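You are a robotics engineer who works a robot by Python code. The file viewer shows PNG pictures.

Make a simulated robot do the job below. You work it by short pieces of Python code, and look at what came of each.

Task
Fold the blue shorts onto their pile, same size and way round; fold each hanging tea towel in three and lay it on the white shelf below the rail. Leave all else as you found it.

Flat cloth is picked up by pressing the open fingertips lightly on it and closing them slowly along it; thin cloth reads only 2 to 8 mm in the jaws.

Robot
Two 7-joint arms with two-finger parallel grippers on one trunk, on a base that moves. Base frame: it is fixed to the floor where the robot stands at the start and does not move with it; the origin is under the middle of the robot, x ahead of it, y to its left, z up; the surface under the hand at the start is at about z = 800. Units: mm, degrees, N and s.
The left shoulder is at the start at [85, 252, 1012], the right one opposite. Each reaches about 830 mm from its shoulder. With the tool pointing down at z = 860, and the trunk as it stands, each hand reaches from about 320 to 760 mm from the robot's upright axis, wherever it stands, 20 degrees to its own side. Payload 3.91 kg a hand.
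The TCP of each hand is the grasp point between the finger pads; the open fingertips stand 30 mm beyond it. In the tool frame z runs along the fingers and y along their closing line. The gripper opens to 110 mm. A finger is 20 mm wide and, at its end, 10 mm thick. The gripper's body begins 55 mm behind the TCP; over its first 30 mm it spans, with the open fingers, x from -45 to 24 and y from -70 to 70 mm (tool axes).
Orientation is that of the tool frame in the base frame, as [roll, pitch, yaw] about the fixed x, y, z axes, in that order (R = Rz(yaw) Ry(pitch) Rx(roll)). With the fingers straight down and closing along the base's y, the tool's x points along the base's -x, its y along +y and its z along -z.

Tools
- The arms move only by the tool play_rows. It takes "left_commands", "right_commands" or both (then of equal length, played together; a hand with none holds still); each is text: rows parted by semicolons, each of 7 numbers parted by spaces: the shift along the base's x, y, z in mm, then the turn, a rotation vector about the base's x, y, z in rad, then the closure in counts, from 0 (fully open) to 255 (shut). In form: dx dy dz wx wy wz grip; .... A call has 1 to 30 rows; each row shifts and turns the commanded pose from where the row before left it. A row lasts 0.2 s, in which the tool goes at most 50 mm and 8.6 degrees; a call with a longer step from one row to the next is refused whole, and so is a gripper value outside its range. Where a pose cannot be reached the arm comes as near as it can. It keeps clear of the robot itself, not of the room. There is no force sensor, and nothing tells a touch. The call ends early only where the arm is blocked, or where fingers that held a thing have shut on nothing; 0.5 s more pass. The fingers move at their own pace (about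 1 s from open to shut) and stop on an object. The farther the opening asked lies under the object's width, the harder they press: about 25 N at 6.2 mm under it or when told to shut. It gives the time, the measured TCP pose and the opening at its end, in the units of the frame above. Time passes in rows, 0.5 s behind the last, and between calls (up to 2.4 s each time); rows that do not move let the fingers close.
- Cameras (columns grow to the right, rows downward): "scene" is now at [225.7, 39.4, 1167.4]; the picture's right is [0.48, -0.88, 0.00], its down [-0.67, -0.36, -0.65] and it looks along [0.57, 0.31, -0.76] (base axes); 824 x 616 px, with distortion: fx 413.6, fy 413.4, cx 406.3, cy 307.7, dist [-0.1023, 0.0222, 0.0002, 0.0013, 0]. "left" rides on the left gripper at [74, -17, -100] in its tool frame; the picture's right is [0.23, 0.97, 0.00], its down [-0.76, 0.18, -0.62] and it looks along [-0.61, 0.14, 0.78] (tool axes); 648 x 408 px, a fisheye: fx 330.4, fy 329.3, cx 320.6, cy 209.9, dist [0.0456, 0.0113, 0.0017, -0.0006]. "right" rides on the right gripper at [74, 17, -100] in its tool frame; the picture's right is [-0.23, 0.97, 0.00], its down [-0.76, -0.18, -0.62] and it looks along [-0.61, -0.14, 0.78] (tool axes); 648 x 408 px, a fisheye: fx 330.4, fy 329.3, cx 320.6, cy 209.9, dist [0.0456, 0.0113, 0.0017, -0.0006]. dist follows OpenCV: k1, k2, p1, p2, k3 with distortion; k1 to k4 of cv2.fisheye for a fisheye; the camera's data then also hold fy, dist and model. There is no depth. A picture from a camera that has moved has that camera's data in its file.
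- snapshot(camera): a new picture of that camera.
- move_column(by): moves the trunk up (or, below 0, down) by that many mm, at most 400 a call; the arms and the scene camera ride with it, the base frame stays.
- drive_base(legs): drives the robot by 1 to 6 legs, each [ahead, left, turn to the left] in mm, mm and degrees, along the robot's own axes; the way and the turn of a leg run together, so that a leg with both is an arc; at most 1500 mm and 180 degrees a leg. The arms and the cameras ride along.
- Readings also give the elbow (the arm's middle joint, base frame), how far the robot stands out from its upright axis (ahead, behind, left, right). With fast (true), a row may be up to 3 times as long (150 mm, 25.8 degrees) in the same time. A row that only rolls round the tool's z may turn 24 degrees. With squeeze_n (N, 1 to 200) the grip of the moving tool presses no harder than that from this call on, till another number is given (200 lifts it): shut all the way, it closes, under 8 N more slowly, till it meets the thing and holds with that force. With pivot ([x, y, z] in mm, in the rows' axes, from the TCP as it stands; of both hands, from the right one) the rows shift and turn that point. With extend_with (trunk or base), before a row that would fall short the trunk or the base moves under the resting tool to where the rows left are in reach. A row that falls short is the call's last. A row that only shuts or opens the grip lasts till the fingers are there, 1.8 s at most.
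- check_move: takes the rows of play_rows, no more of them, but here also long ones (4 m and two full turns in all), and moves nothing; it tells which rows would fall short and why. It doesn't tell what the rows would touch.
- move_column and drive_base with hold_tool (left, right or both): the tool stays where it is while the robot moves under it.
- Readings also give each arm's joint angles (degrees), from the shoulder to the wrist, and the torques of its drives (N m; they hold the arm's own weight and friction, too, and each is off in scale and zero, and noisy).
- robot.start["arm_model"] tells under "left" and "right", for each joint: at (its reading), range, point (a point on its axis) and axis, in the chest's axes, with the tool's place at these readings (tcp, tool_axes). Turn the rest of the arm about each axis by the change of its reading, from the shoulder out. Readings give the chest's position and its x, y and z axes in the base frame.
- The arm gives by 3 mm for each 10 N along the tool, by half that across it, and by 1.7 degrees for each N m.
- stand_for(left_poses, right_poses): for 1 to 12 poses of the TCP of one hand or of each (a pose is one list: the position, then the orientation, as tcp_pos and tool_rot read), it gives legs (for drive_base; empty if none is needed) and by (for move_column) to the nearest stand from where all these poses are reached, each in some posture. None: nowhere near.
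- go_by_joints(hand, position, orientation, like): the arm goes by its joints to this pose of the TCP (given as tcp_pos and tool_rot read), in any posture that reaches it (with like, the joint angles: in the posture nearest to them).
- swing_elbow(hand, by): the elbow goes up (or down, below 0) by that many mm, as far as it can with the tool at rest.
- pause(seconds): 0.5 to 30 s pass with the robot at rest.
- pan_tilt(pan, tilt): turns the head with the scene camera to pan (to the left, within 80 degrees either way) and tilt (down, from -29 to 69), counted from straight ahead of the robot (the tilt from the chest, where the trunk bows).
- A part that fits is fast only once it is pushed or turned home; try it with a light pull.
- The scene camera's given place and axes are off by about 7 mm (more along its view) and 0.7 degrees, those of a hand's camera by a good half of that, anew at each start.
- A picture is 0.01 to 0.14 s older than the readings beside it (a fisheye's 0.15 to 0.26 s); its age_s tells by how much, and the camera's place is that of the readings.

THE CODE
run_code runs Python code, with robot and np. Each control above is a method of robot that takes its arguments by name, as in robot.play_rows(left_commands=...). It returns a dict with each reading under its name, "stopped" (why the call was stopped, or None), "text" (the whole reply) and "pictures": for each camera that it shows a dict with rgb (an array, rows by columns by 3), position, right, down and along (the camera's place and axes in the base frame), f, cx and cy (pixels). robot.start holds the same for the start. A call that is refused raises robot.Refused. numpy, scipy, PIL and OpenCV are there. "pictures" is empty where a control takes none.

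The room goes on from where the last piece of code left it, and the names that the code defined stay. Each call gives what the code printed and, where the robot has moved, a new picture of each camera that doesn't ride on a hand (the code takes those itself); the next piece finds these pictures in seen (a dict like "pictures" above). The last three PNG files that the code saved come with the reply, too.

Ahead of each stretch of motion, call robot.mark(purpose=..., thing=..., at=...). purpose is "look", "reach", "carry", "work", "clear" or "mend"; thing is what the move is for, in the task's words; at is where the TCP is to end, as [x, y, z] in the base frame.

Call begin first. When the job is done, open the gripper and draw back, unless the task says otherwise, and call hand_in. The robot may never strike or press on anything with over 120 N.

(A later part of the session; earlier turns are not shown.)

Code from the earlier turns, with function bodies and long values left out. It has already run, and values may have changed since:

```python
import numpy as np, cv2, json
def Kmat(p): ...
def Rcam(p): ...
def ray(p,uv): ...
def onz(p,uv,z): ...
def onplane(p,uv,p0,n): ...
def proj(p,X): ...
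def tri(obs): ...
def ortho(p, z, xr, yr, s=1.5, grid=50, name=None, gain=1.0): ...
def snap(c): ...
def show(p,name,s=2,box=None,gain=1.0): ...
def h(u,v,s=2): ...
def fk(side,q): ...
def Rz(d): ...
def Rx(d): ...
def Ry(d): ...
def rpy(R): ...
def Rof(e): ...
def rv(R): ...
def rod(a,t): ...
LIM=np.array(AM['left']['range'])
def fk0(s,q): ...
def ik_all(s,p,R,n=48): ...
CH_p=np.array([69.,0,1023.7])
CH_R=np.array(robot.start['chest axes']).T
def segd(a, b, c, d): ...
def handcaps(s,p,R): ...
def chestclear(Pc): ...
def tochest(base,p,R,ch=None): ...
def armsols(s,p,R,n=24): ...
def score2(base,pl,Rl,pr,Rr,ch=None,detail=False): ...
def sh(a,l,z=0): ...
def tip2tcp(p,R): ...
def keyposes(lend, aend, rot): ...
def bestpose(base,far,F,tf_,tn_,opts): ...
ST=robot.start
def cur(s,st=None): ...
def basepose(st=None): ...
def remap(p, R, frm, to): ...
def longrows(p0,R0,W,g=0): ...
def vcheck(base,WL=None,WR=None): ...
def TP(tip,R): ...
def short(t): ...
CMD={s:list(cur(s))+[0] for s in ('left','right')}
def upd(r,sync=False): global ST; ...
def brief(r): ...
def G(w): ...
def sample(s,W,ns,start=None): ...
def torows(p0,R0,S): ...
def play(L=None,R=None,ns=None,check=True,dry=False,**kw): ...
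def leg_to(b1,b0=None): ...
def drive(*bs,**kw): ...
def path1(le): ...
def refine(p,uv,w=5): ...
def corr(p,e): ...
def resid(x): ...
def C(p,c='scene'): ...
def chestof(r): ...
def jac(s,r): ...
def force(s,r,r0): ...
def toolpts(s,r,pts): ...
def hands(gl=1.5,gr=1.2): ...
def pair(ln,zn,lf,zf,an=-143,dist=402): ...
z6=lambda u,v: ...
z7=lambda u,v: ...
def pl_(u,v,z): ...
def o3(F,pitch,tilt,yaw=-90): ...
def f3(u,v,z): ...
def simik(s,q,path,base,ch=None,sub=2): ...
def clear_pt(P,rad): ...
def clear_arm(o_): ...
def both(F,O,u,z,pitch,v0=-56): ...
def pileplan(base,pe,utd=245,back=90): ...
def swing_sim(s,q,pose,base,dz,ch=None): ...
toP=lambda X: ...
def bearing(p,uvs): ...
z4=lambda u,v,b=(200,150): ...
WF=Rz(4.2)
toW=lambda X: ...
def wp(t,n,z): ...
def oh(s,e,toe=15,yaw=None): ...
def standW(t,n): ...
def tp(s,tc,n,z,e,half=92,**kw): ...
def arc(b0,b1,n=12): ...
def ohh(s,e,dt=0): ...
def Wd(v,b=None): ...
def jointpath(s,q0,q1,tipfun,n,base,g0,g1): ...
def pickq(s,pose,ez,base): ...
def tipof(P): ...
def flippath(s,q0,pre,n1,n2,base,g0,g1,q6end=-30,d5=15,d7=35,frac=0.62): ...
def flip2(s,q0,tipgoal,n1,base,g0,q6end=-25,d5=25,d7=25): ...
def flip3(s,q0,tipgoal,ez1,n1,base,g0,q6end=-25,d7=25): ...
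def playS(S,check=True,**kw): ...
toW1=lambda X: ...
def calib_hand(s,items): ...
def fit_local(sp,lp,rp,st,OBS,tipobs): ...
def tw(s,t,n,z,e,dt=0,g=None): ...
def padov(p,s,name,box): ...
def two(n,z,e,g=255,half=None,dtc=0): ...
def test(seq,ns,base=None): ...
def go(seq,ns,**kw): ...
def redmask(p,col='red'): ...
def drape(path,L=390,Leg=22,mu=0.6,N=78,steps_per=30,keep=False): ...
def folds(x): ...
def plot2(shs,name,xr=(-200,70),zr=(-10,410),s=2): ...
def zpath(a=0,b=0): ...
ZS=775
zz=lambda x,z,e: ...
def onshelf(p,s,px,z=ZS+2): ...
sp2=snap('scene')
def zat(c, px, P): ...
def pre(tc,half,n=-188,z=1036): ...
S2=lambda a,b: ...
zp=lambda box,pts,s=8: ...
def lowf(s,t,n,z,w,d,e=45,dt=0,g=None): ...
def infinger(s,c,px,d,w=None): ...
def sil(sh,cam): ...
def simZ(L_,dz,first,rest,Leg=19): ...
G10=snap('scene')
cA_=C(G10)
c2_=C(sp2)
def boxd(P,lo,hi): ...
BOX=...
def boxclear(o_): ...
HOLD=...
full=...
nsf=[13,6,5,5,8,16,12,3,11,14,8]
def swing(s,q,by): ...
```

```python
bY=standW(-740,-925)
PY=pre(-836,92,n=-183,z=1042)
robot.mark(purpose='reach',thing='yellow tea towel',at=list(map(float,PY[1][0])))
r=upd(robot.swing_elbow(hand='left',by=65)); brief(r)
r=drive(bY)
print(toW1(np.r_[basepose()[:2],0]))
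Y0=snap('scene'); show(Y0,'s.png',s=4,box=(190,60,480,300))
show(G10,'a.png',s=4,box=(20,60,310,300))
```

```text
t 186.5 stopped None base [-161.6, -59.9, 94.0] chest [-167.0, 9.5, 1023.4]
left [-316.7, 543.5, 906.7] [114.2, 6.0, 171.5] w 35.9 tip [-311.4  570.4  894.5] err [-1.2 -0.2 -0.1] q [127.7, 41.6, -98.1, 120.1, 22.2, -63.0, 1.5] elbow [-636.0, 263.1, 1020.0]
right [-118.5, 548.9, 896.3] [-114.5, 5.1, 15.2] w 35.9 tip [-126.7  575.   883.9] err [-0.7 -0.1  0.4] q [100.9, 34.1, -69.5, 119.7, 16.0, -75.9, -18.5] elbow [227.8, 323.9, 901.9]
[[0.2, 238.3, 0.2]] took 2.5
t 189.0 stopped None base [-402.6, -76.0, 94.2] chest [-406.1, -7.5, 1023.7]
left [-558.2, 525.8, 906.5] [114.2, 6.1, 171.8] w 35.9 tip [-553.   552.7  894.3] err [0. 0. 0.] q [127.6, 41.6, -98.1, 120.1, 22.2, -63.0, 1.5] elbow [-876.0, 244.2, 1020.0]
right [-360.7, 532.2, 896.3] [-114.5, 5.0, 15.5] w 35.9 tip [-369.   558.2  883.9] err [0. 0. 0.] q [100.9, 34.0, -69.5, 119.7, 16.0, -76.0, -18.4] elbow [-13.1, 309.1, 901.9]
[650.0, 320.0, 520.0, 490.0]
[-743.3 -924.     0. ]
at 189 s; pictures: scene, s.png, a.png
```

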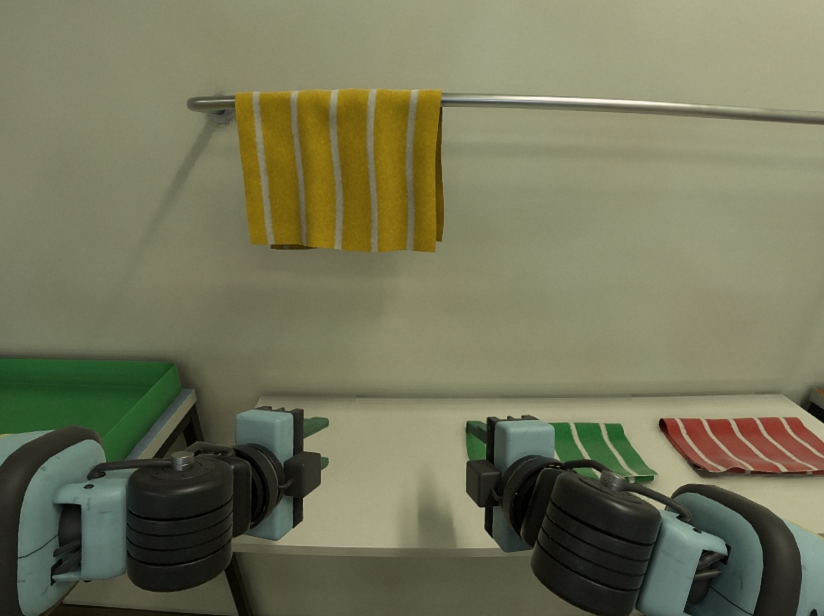

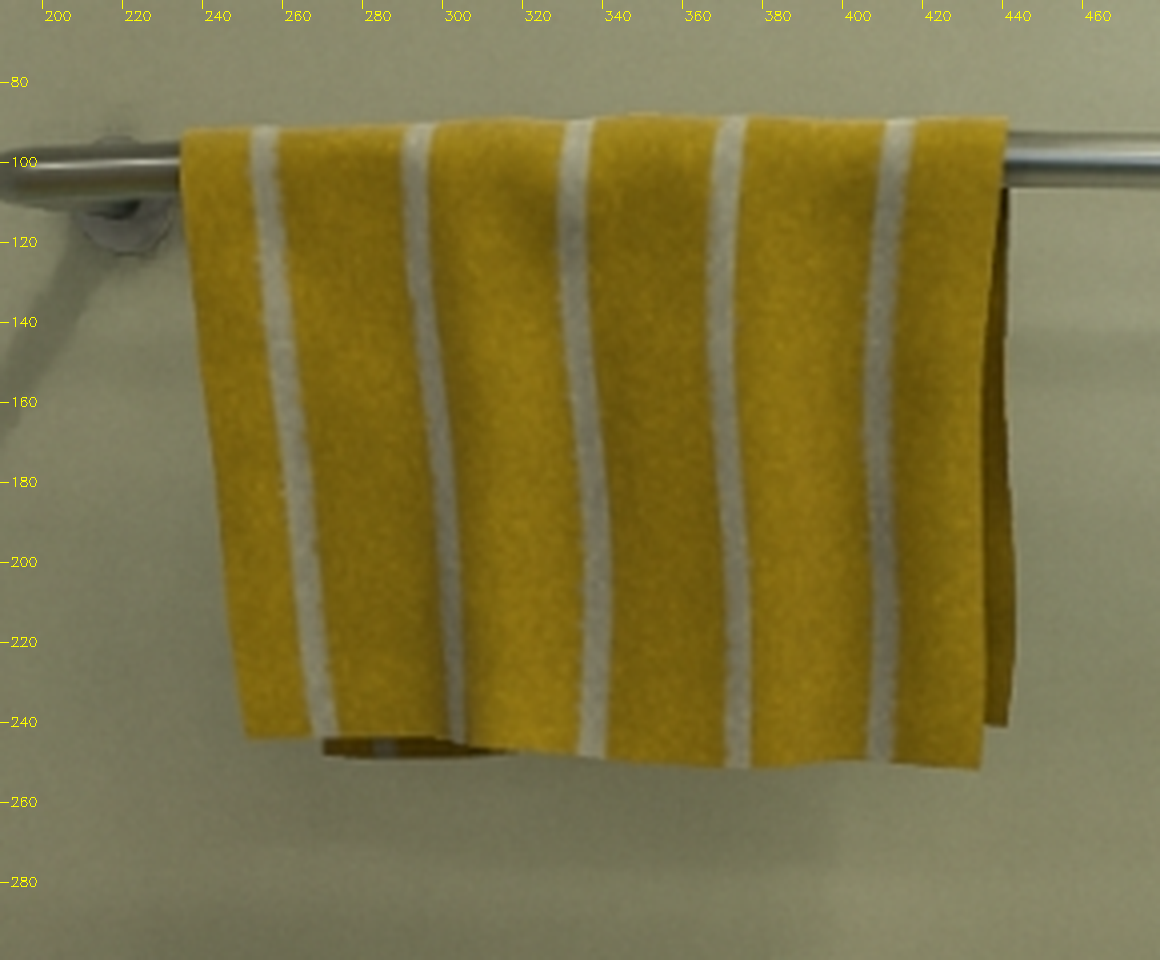

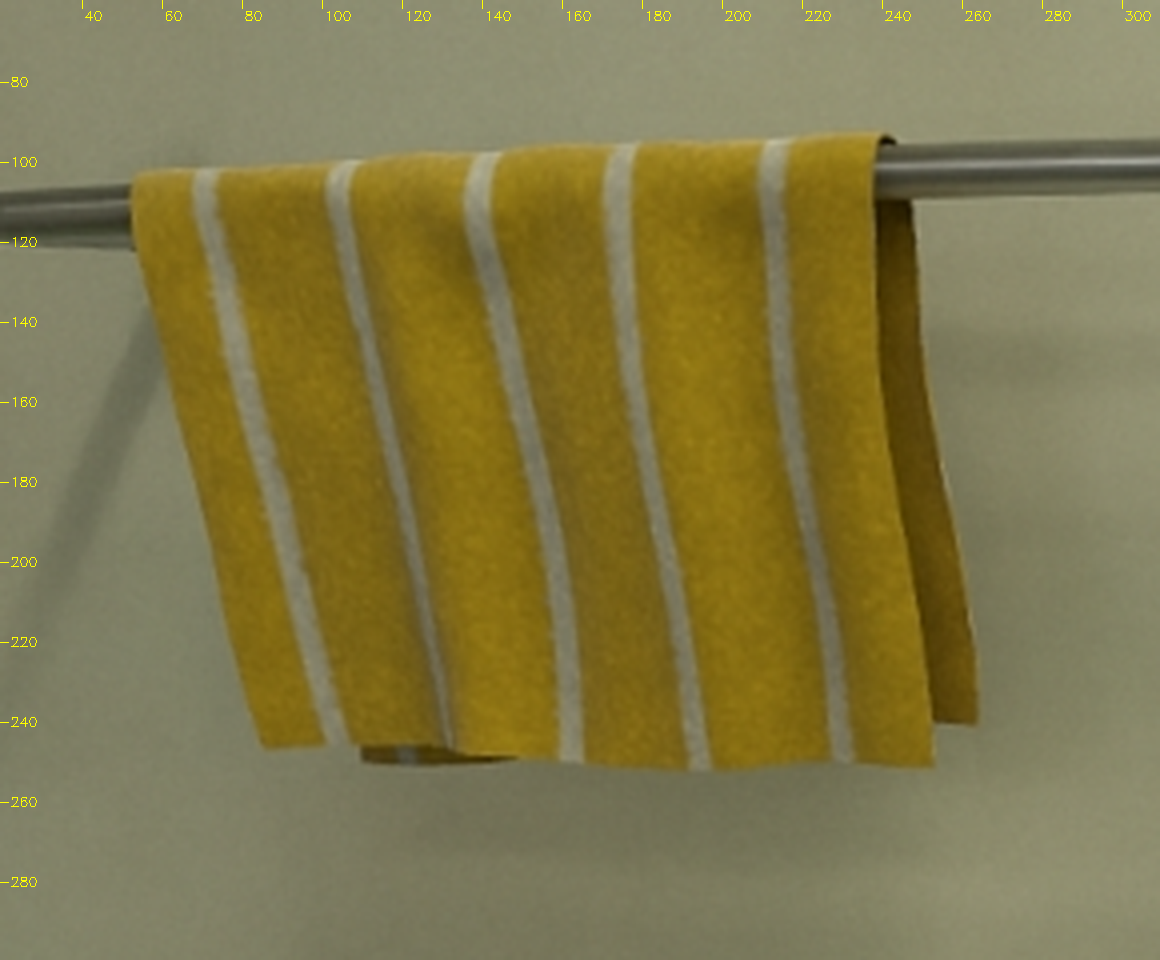

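```python
cY=C(Y0)
pairs={'FL':((251,243.7),(85,246.3)),'s1':((270.5,243.3),(104,245.3)),'s2':((303.7,244.7),(131.5,246.3)),'s3':((337,248.7),(162.3,249.7)),'s4':((373.7,251.3),(194.3,251.7)),'s5':((409,249.7),(230.3,250)),'FR':((434.3,251.5),(253,251)),'BR':((441.3,240.7),(263.7,240.3)),'BL':((270.3,248),(110,249.7)),'b1':((285.7,248.7),(121,250.3))}
for k,(a,b) in pairs.items():
    X=tri([(cY,a),(cA_,b)]); print(k,toW1(X[0]),np.round(X[1],1))
print('shelf corner',toW(onz(cY,[(261,394)],ZS)),'table corner',toW1(tri([(cY,(196,389)),(cA_,(78,385))])[0]),'tray',toW1(tri([(cY,(175,363)),(cA_,(55,359))])[0]))
```

```text
FL [-953.4 -151.4 1092. ] [0.1 0.1]
s1 [-929.4 -144.  1091. ] [0.2 0.2]
s2 [-882.7 -150.2 1090.6] [0.2 0.2]
s3 [-839.3 -148.1 1084.8] [0.2 0.2]
s4 [-790.5 -152.8 1082.8] [0.2 0.2]
s5 [-744.8 -141.  1082. ] [0. 0.]
FR [-711.4 -144.8 1081.2] [0.2 0.2]
BR [-701.5 -126.8 1091.6] [0.2 0.2]
BL [-937.6 -124.1 1079.4] [0.2 0.2]
b1 [-912.7 -133.8 1080.9] [0.1 0.1]
shelf corner [[-1023.   -35.   775.]] table corner [-1136.3   -58.4   797.8] tray [-1161.6   -62.9   855.6]
at 189 s; pictures: none, as the robot has not moved
```

```python
PY=[tw('left',-923-3,-183+6,1047+9,45,-2.6,G(44)),tw('right',-741-1,-183+3,1037-2,45,-2.6,G(44))]
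for i,s in enumerate(('left','right')):
    x=simik(s,ST[s+'_joint angles'],sample(s,[PY[i]],[13]),basepose(),sub=0)
    print(s,boxclear(x),clear_arm(x)['lim'],[toW(x[j][1]).astype(int).tolist() for j in (3,6,9,12)])
    ok=boxclear(x)['trays']>25
    assert ok
robot.mark(purpose='reach',thing='yellow tea towel',at=list(map(float,PY[1][0])))
r=play(L=[PY[0]],R=[PY[1]],ns=[13])
Y1=snap('scene'); stY=dict(ST); show(Y1,'s.png',s=4,box=(200,170,490,400))
lY,rY=hands(1.4,1.3)
```

```text
left {'table': 105, 'trays': 45, 'shelf': 83} 24 [[-1206, -579, 1005], [-1211, -586, 977], [-1196, -577, 956], [-1180, -566, 955]]
right {'table': 427, 'trays': 437, 'shelf': 58} 24 [[-344, -563, 893], [-379, -554, 877], [-429, -540, 875], [-458, -530, 889]]
t 192.8 stopped None base [-402.1, -76.0, 94.2] chest [-404.8, -7.0, 1023.4]
left [-646.8, 634.7, 1035.9] [46.5, -12.4, 171.8] w 41.8 tip [-639.3  655.6 1056.1] err [ 0.3 -0.1  0.1] q [113.8, 39.0, -90.3, 81.8, -79.9, -53.8, 49.1] elbow [-863.1, 248.0, 957.0]
right [-447.7, 645.8, 1014.4] [-45.8, -8.8, 13.3] w 41.8 tip [-455.8  666.  1035.1] err [ 0.2 -0.1  0.1] q [102.2, 10.5, -75.1, 69.0, -81.4, -54.0, 28.7] elbow [-145.0, 338.2, 890.0]
["left joints allow a turn about the tool's z of: [220.0, -120.0]", "right joints allow a turn about the tool's z of: [140.0, -220.0]"]
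at 193 s; pictures: scene, s.png, l.png, r.png
```

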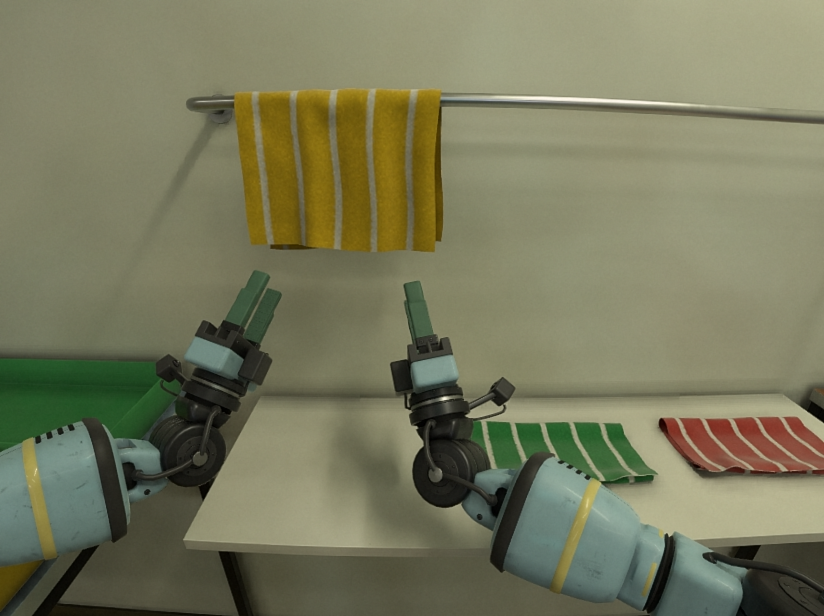

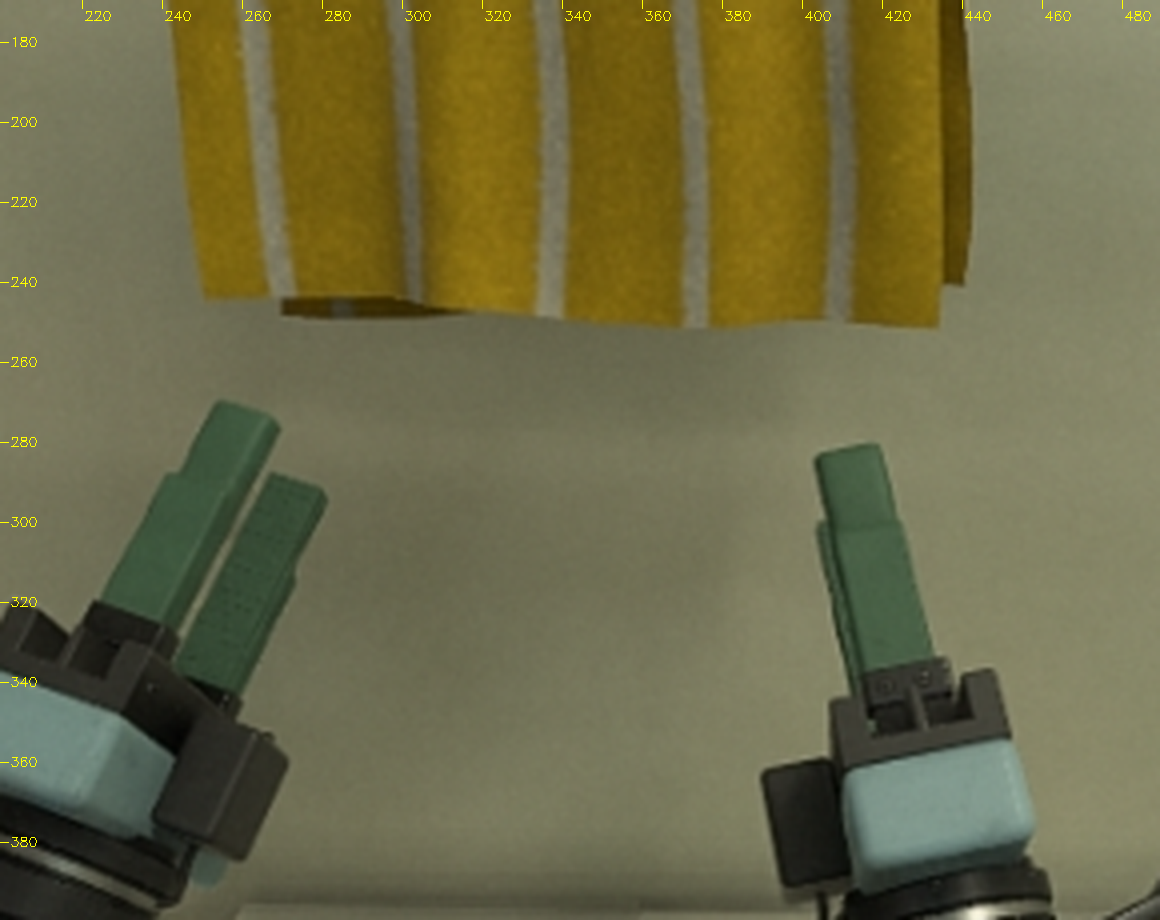

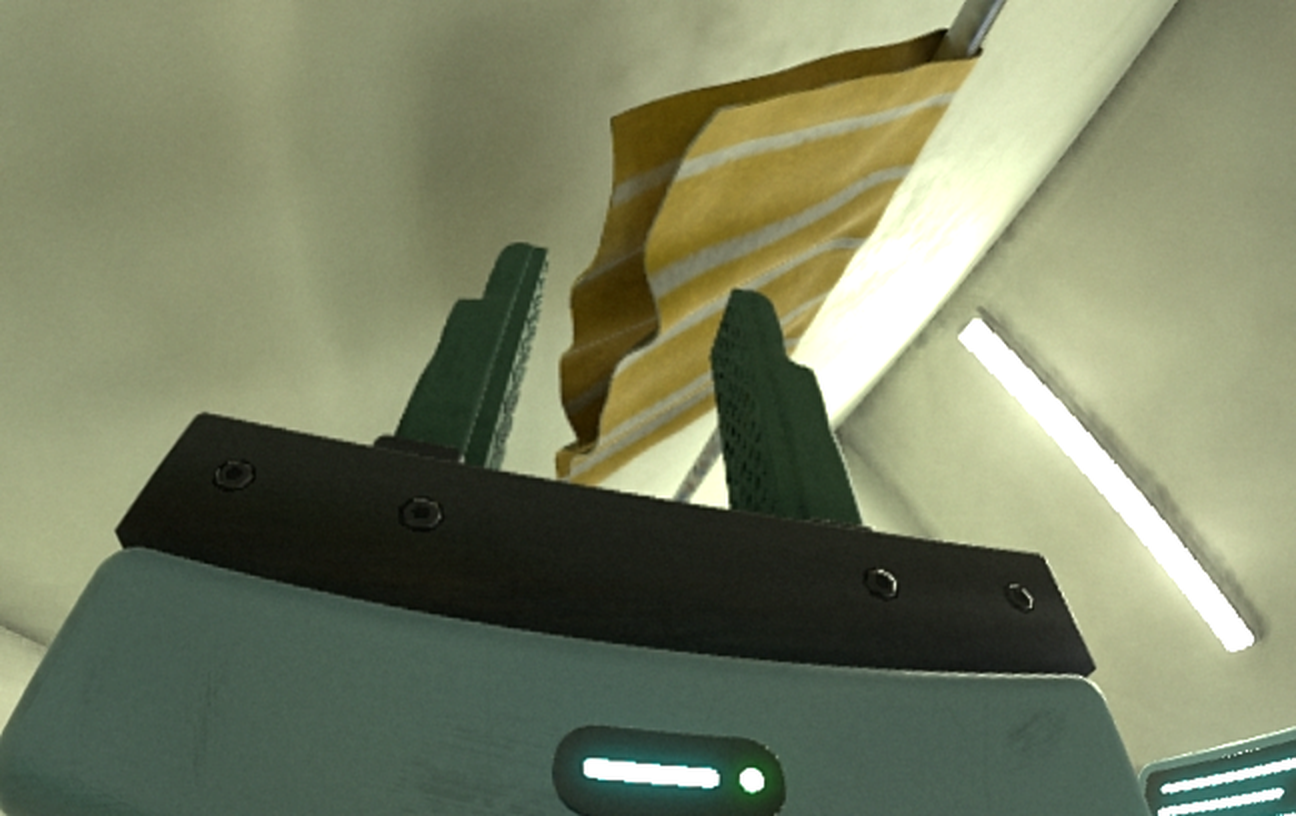

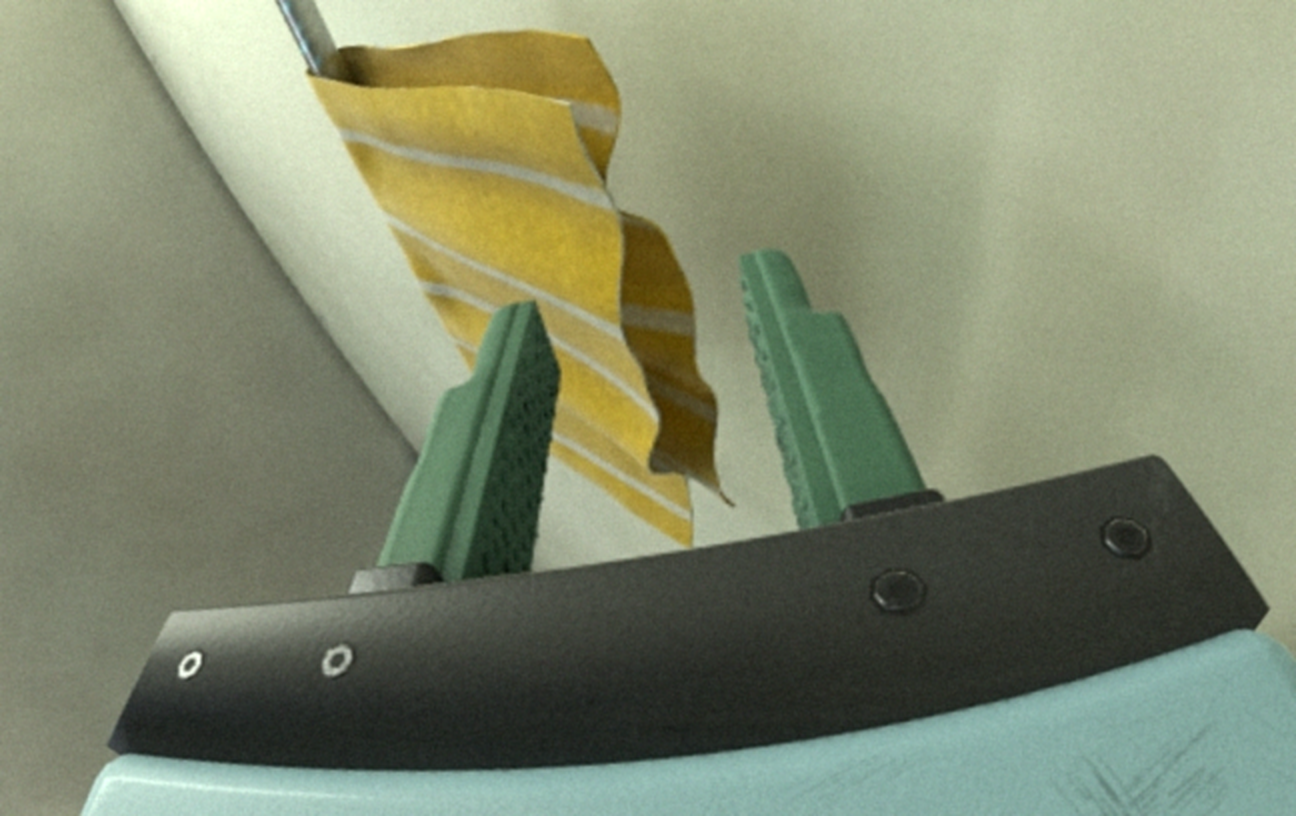

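```python
OBS={'FL':{'S':S2(250.3,243.7),'L':(717,108),'R':(692,549)},
'FR':{'S':S2(433.7,251.2),'R':(571,103)},
'BL':{'S':S2(269.7,248),'L':(611,119),'R':(734,505)},
'BR':{'S':S2(440.5,240.7),'R':(589,38)},
's1':{'S':S2(270,243.3),'L':(678,172),'R':(692,516)},
's2':{'S':S2(303.3,244.7),'L':(649,286),'R':(652,468)},
's3':{'S':S2(336.7,248.7),'L':(641,350),'R':(658,416)},
's4':{'S':S2(373.3,251.3),'L':(604,424),'R':(623,334)},
's5':{'S':S2(408.7,249.7),'R':(612,203)},
'b1':{'S':S2(285,248.7),'L':(612,197)},
'b2':{'L':(576,286),'R':(717,419)},
'b3':{'L':(562,356),'R':(695,324)}}
tipobs={'left':[S2(254.3,269.5),S2(269.5,275)],'right':[S2(418.5,280),S2(403,283)]}
dY,XY,camY=fit_local(Y1,lY,rY,stY,OBS,tipobs)
show(lY,'a.png',s=8,box=(270,40,390,180),gain=2.0)
show(rY,'b.png',s=8,box=(260,10,380,150),gain=1.5)
```

```text
offsets (t,n,z) {'left': array([ 4.7, -8.2, -6.9]), 'right': array([ 2.3, -4.3,  3.8])} rms 1.2
FL [-949.4 -158.6 1093. ]  in left told [-954.  -150.4 1099.9]  in right told [-951.6 -154.3 1089.2]
FR [-711.3 -153.2 1083.3]  in left told [-716.  -145.  1090.1]  in right told [-713.6 -148.9 1079.5]
BL [-932.9 -133.3 1081.7]  in left told [-937.6 -125.1 1088.6]  in right told [-935.2 -129.  1077.9]
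BR [-702.1 -134.3 1092.6]  in left told [-706.8 -126.1 1099.5]  in right told [-704.4 -130.  1088.8]
s1 [-924.6 -153.  1092.5]  in left told [-929.3 -144.8 1099.4]  in right told [-926.9 -148.7 1088.8]
s2 [-879.3 -156.4 1092.6]  in left told [-884.  -148.2 1099.5]  in right told [-881.6 -152.1 1088.8]
s3 [-838.1 -155.6 1088.2]  in left told [-842.8 -147.4 1095.1]  in right told [-840.4 -151.3 1084.4]
s4 [-789.4 -159.6 1085.9]  in left told [-794.1 -151.4 1092.8]  in right told [-791.7 -155.3 1082.1]
s5 [-744.  -150.  1083.9]  in left told [-748.7 -141.8 1090.7]  in right told [-746.3 -145.7 1080.1]
b1 [-909.6 -140.4 1082.1]  in left told [-914.2 -132.2 1088.9]  in right told [-911.8 -136.1 1078.3]
b2 [-862.7 -132.1 1082.5]  in left told [-867.3 -123.8 1089.3]  in right told [-864.9 -127.7 1078.7]
b3 [-813.6 -127.4 1087.3]  in left told [-818.3 -119.2 1094.1]  in right told [-815.9 -123.1 1083.5]
at 193 s; pictures: a.png, b.png
```

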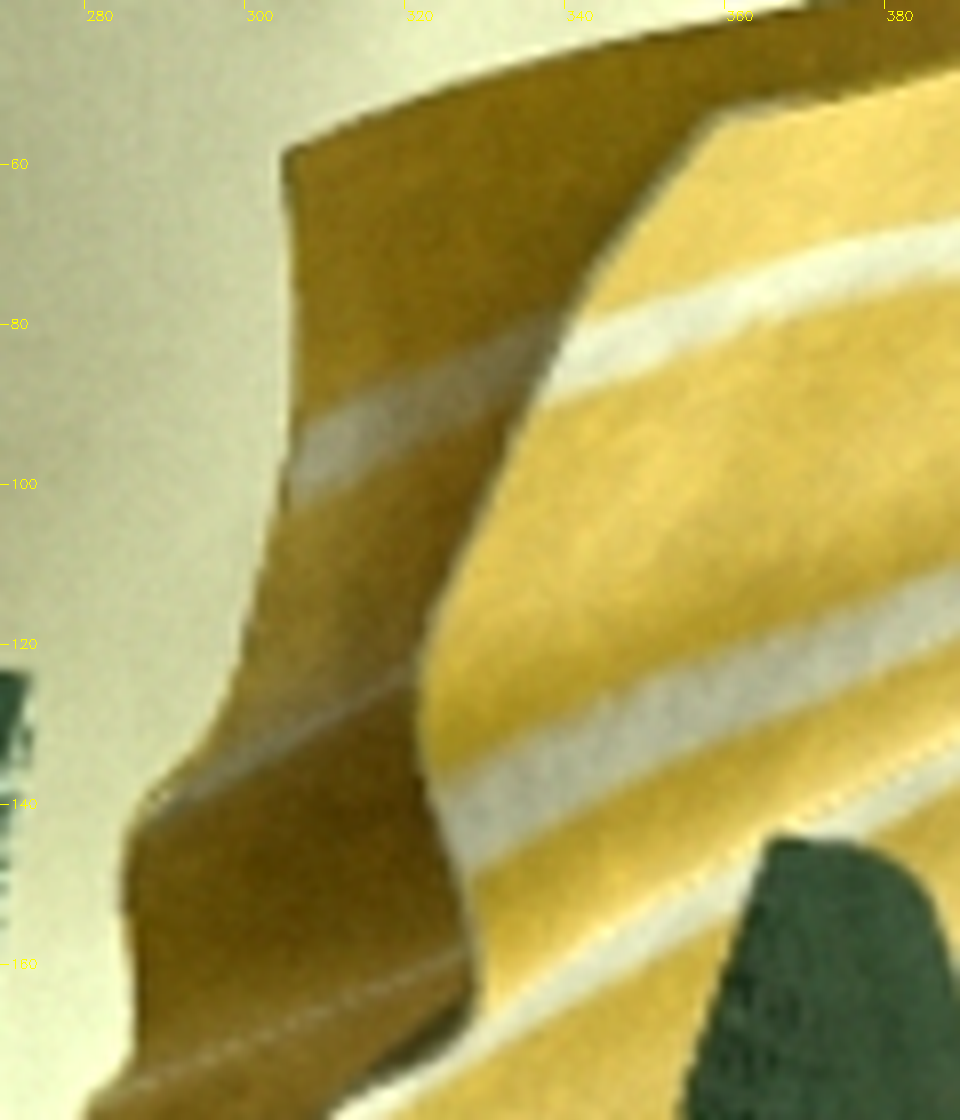

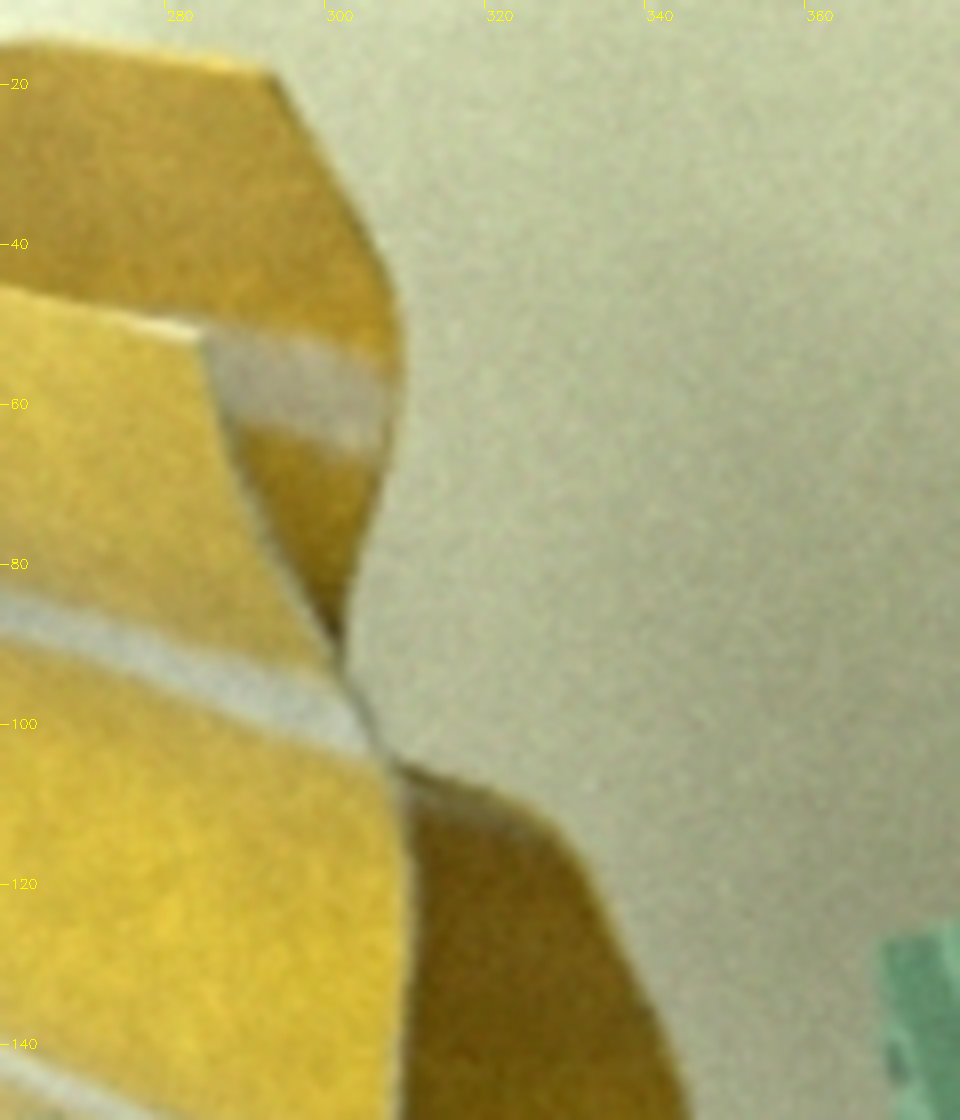

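```python
bl=(270,40); br=(260,10)
fL=zp(bl,[(717,118),(650,200),(590,280),(545,370),(505,455),(465,545),(430,630),(418,700),(432,790),(468,880),(475,990)])
bL=zp(bl,[(283,153),(295,250),(297,370),(290,470),(265,560),(240,660),(215,740),(160,795),(125,850)])
print('front L',toW(onz(camY['L'],fL,1092.7))[:,:2].tolist())
print('back L',toW(onz(camY['L'],bL,1082))[:,:2].tolist())
fR=zp(br,[(203,338),(225,420),(262,520),(305,605),(345,675),(392,765),(412,870),(412,970),(398,1110)])
bR=zp(br,[(273,73),(325,160),(372,245),(402,330),(400,410),(382,490),(355,570),(340,660),(400,765),(480,790),(555,830),(605,915),(690,1100)])
print('front R',toW(onz(camY['R'],fR,1083.8))[:,:2].tolist())
print('back R',toW(onz(camY['R'],bR,1091.5))[:,:2].tolist())
```

```text
front L [[-949.0, -159.0], [-941.0, -156.0], [-932.0, -153.0], [-923.0, -152.0], [-915.0, -151.0], [-905.0, -150.0], [-895.0, -149.0], [-888.0, -150.0], [-881.0, -154.0], [-876.0, -160.0], [-867.0, -164.0]]
back L [[-933.0, -133.0], [-926.0, -136.0], [-917.0, -139.0], [-909.0, -140.0], [-900.0, -140.0], [-889.0, -140.0], [-879.0, -139.0], [-868.0, -134.0], [-859.0, -131.0]]
front R [[-712.0, -153.0], [-718.0, -153.0], [-725.0, -153.0], [-733.0, -152.0], [-739.0, -150.0], [-748.0, -149.0], [-757.0, -150.0], [-764.0, -153.0], [-774.0, -158.0]]
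back R [[-702.0, -135.0], [-709.0, -133.0], [-717.0, -131.0], [-724.0, -131.0], [-729.0, -133.0], [-734.0, -137.0], [-738.0, -141.0], [-743.0, -145.0], [-754.0, -142.0], [-761.0, -136.0], [-770.0, -129.0], [-781.0, -126.0], [-805.0, -122.0]]
at 193 s; pictures: none, as the robot has not moved
```

```python
kw=dict(dt=-2.6)
WL=[lowf('left',-926,-155,1076,42,dY,g=G(44),**kw),lowf('left',-926,-141,1096,42,dY,g=G(44),**kw),lowf('left',-923,-134,1104,42,dY,g=G(44),**kw),lowf('left',-920,-127,1114,42,dY,g=G(44),**kw)]
WR=[lowf('right',-723,-147,1072,42,dY,g=G(44),**kw),lowf('right',-723,-141,1094,42,dY,g=G(44),**kw),lowf('right',-729,-132,1099,42,dY,g=G(44),**kw),lowf('right',-740,-126,1106,42,dY,g=G(44),**kw)]
robot.mark(purpose='reach',thing='yellow tea towel',at=list(map(float,WR[-1][0])))
r=play(L=WL,R=WR,ns=[5,4,2,3])
Y2=snap('scene'); show(Y2,'s.png',s=4,box=(200,130,490,360))
l2,r2=hands(1.4,1.3)
```

```text
t 196.1 stopped None base [-402.1, -76.0, 94.2] chest [-404.7, -7.3, 1023.9]
left [-648.3, 678.6, 1115.5] [46.5, -12.3, 171.7] w 41.8 tip [-640.8  699.5 1135.7] err [0.7 0.4 0. ] q [121.0, 33.4, -87.3, 70.4, -79.6, -44.6, 54.5] elbow [-837.0, 271.8, 993.0]
right [-450.2, 689.2, 1095.7] [-45.8, -8.9, 13.3] w 41.8 tip [-458.3  709.4 1116.4] err [ 1.1 -0.1 -0.6] q [111.7, 6.2, -72.9, 58.0, -78.5, -46.7, 32.6] elbow [-170.9, 354.0, 944.0]
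["left joints allow a turn about the tool's z of: [230.0, -110.0]", "right joints allow a turn about the tool's z of: [140.0, -210.0]"]
at 196 s; pictures: scene, s.png, l.png, r.png
```

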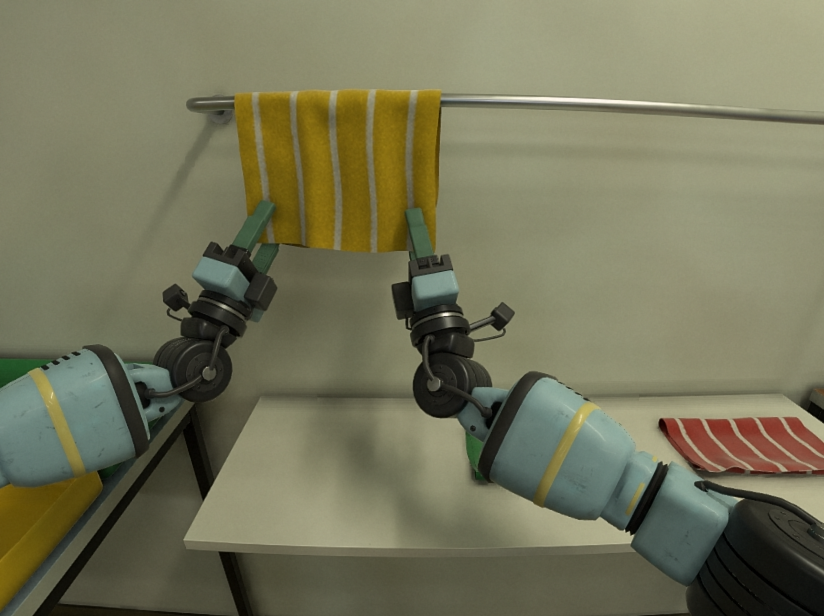

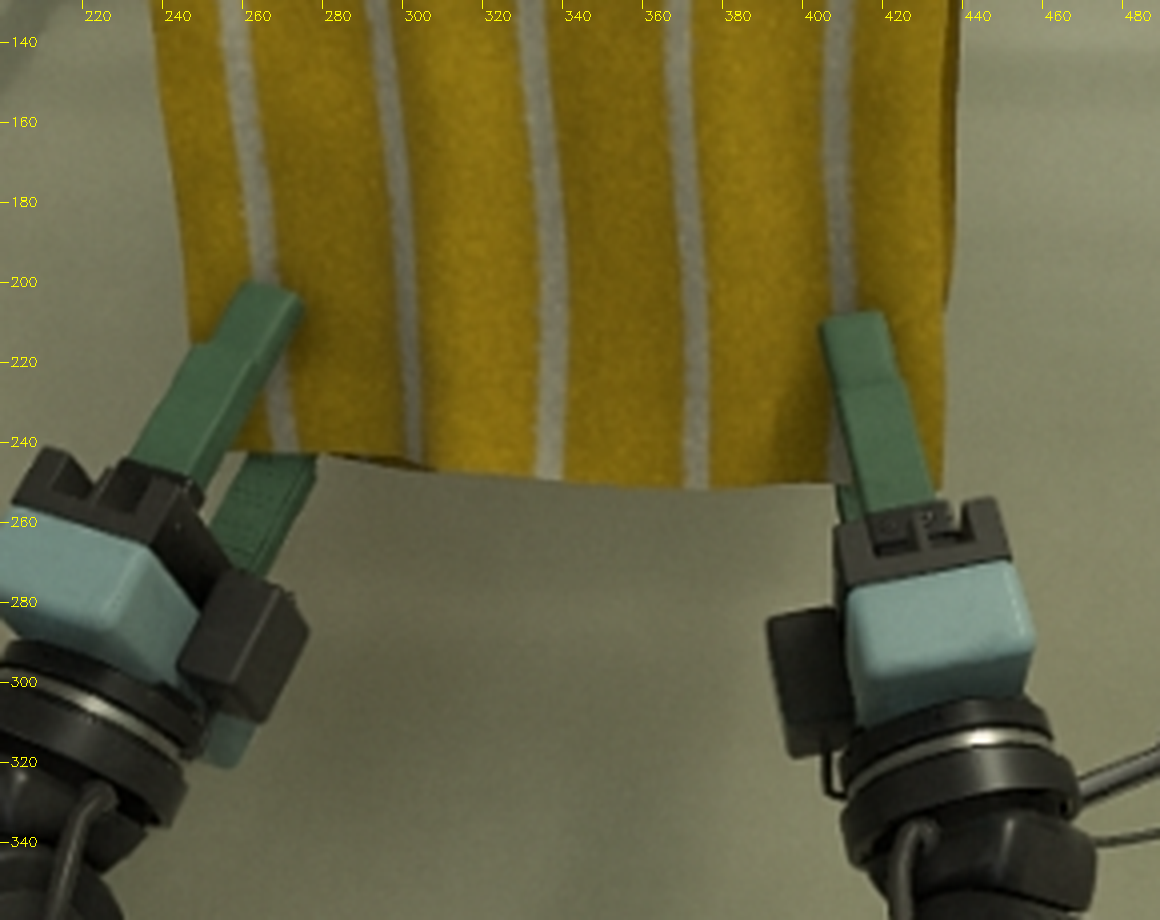

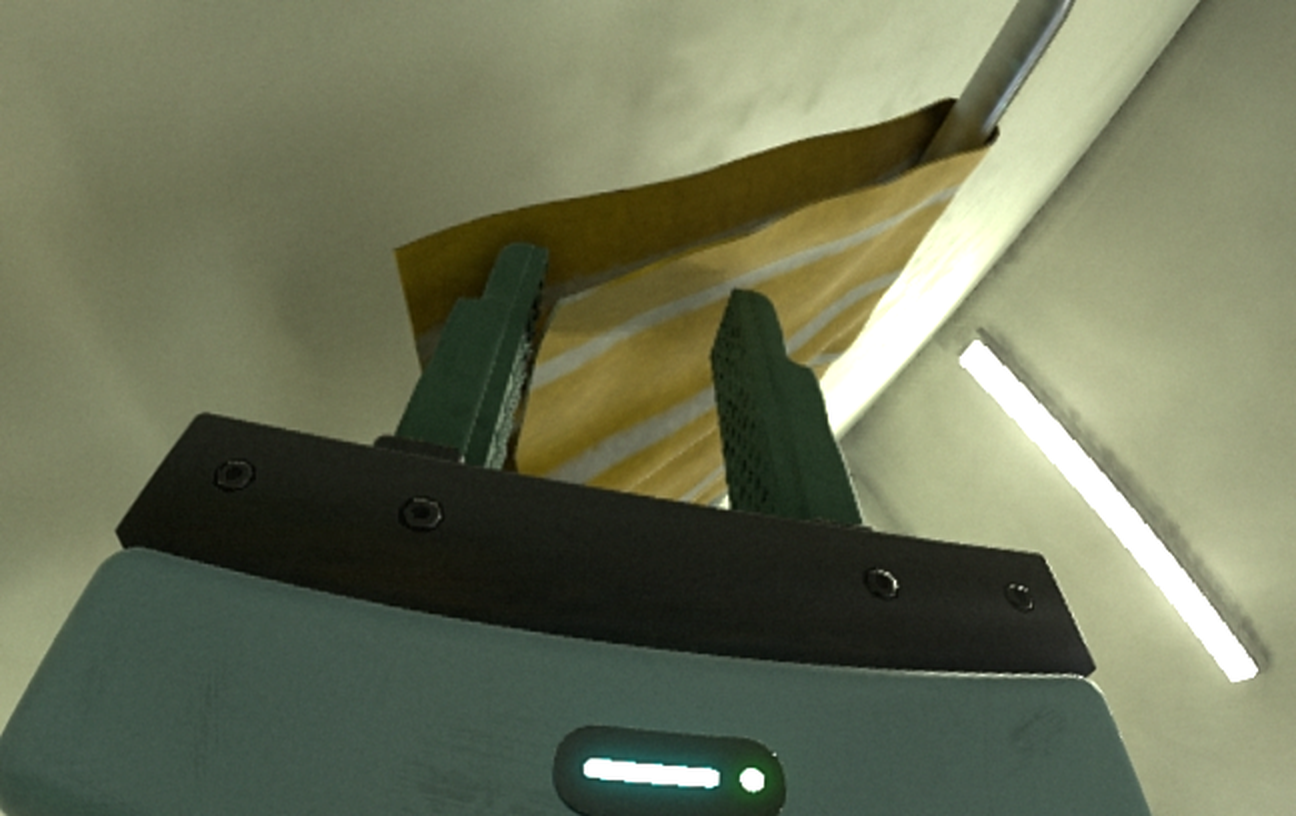

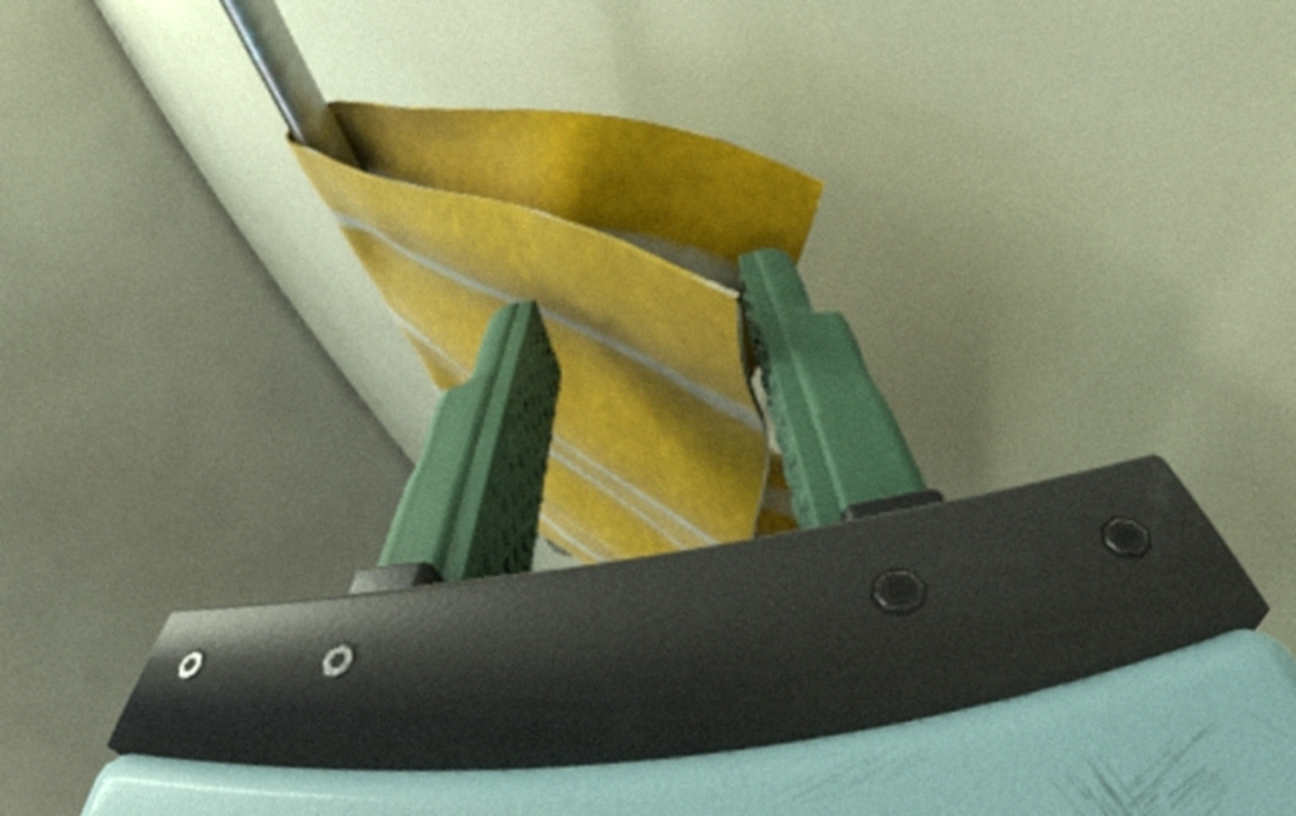

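```python
WL=[lowf('left',-921,-129,1114.5,2,dY,g=g_,**kw) for g_ in (G(2),255)]
WR=[lowf('right',-740,-128,1106,2,dY,g=g_,**kw) for g_ in (G(2),255)]
robot.mark(purpose='reach',thing='yellow tea towel',at=list(map(float,WR[-1][0])))
r=play(L=WL,R=WR,ns=[5,1])
Y3=snap('scene'); show(Y3,'s.png',s=4,box=(200,130,490,360))
l3,r3=hands(1.4,1.3)
```

```text
t 198.1 stopped None base [-402.1, -76.0, 94.2] chest [-404.8, -7.4, 1023.9]
left [-650.5, 690.9, 1102.2] [46.4, -12.3, 171.8] w 1.9 tip [-643.   711.8 1122.4] err [0.3 0.7 0.3] q [120.3, 31.2, -88.2, 65.4, -82.8, -45.6, 58.7] elbow [-826.1, 278.0, 987.9]
right [-451.1, 701.0, 1082.3] [-45.5, -8.5, 13.2] w 1.9 tip [-459.   721.1 1103.1] err [ 1.1 -0.4  0.1] q [111.9, 3.9, -74.4, 51.7, -82.0, -47.8, 38.6] elbow [-185.1, 352.9, 944.1]
["left joints allow a turn about the tool's z of: [230.0, -110.0]", "right joints allow a turn about the tool's z of: [130.0, -210.0]"]
at 199 s; pictures: scene, s.png, l.png, r.png
```

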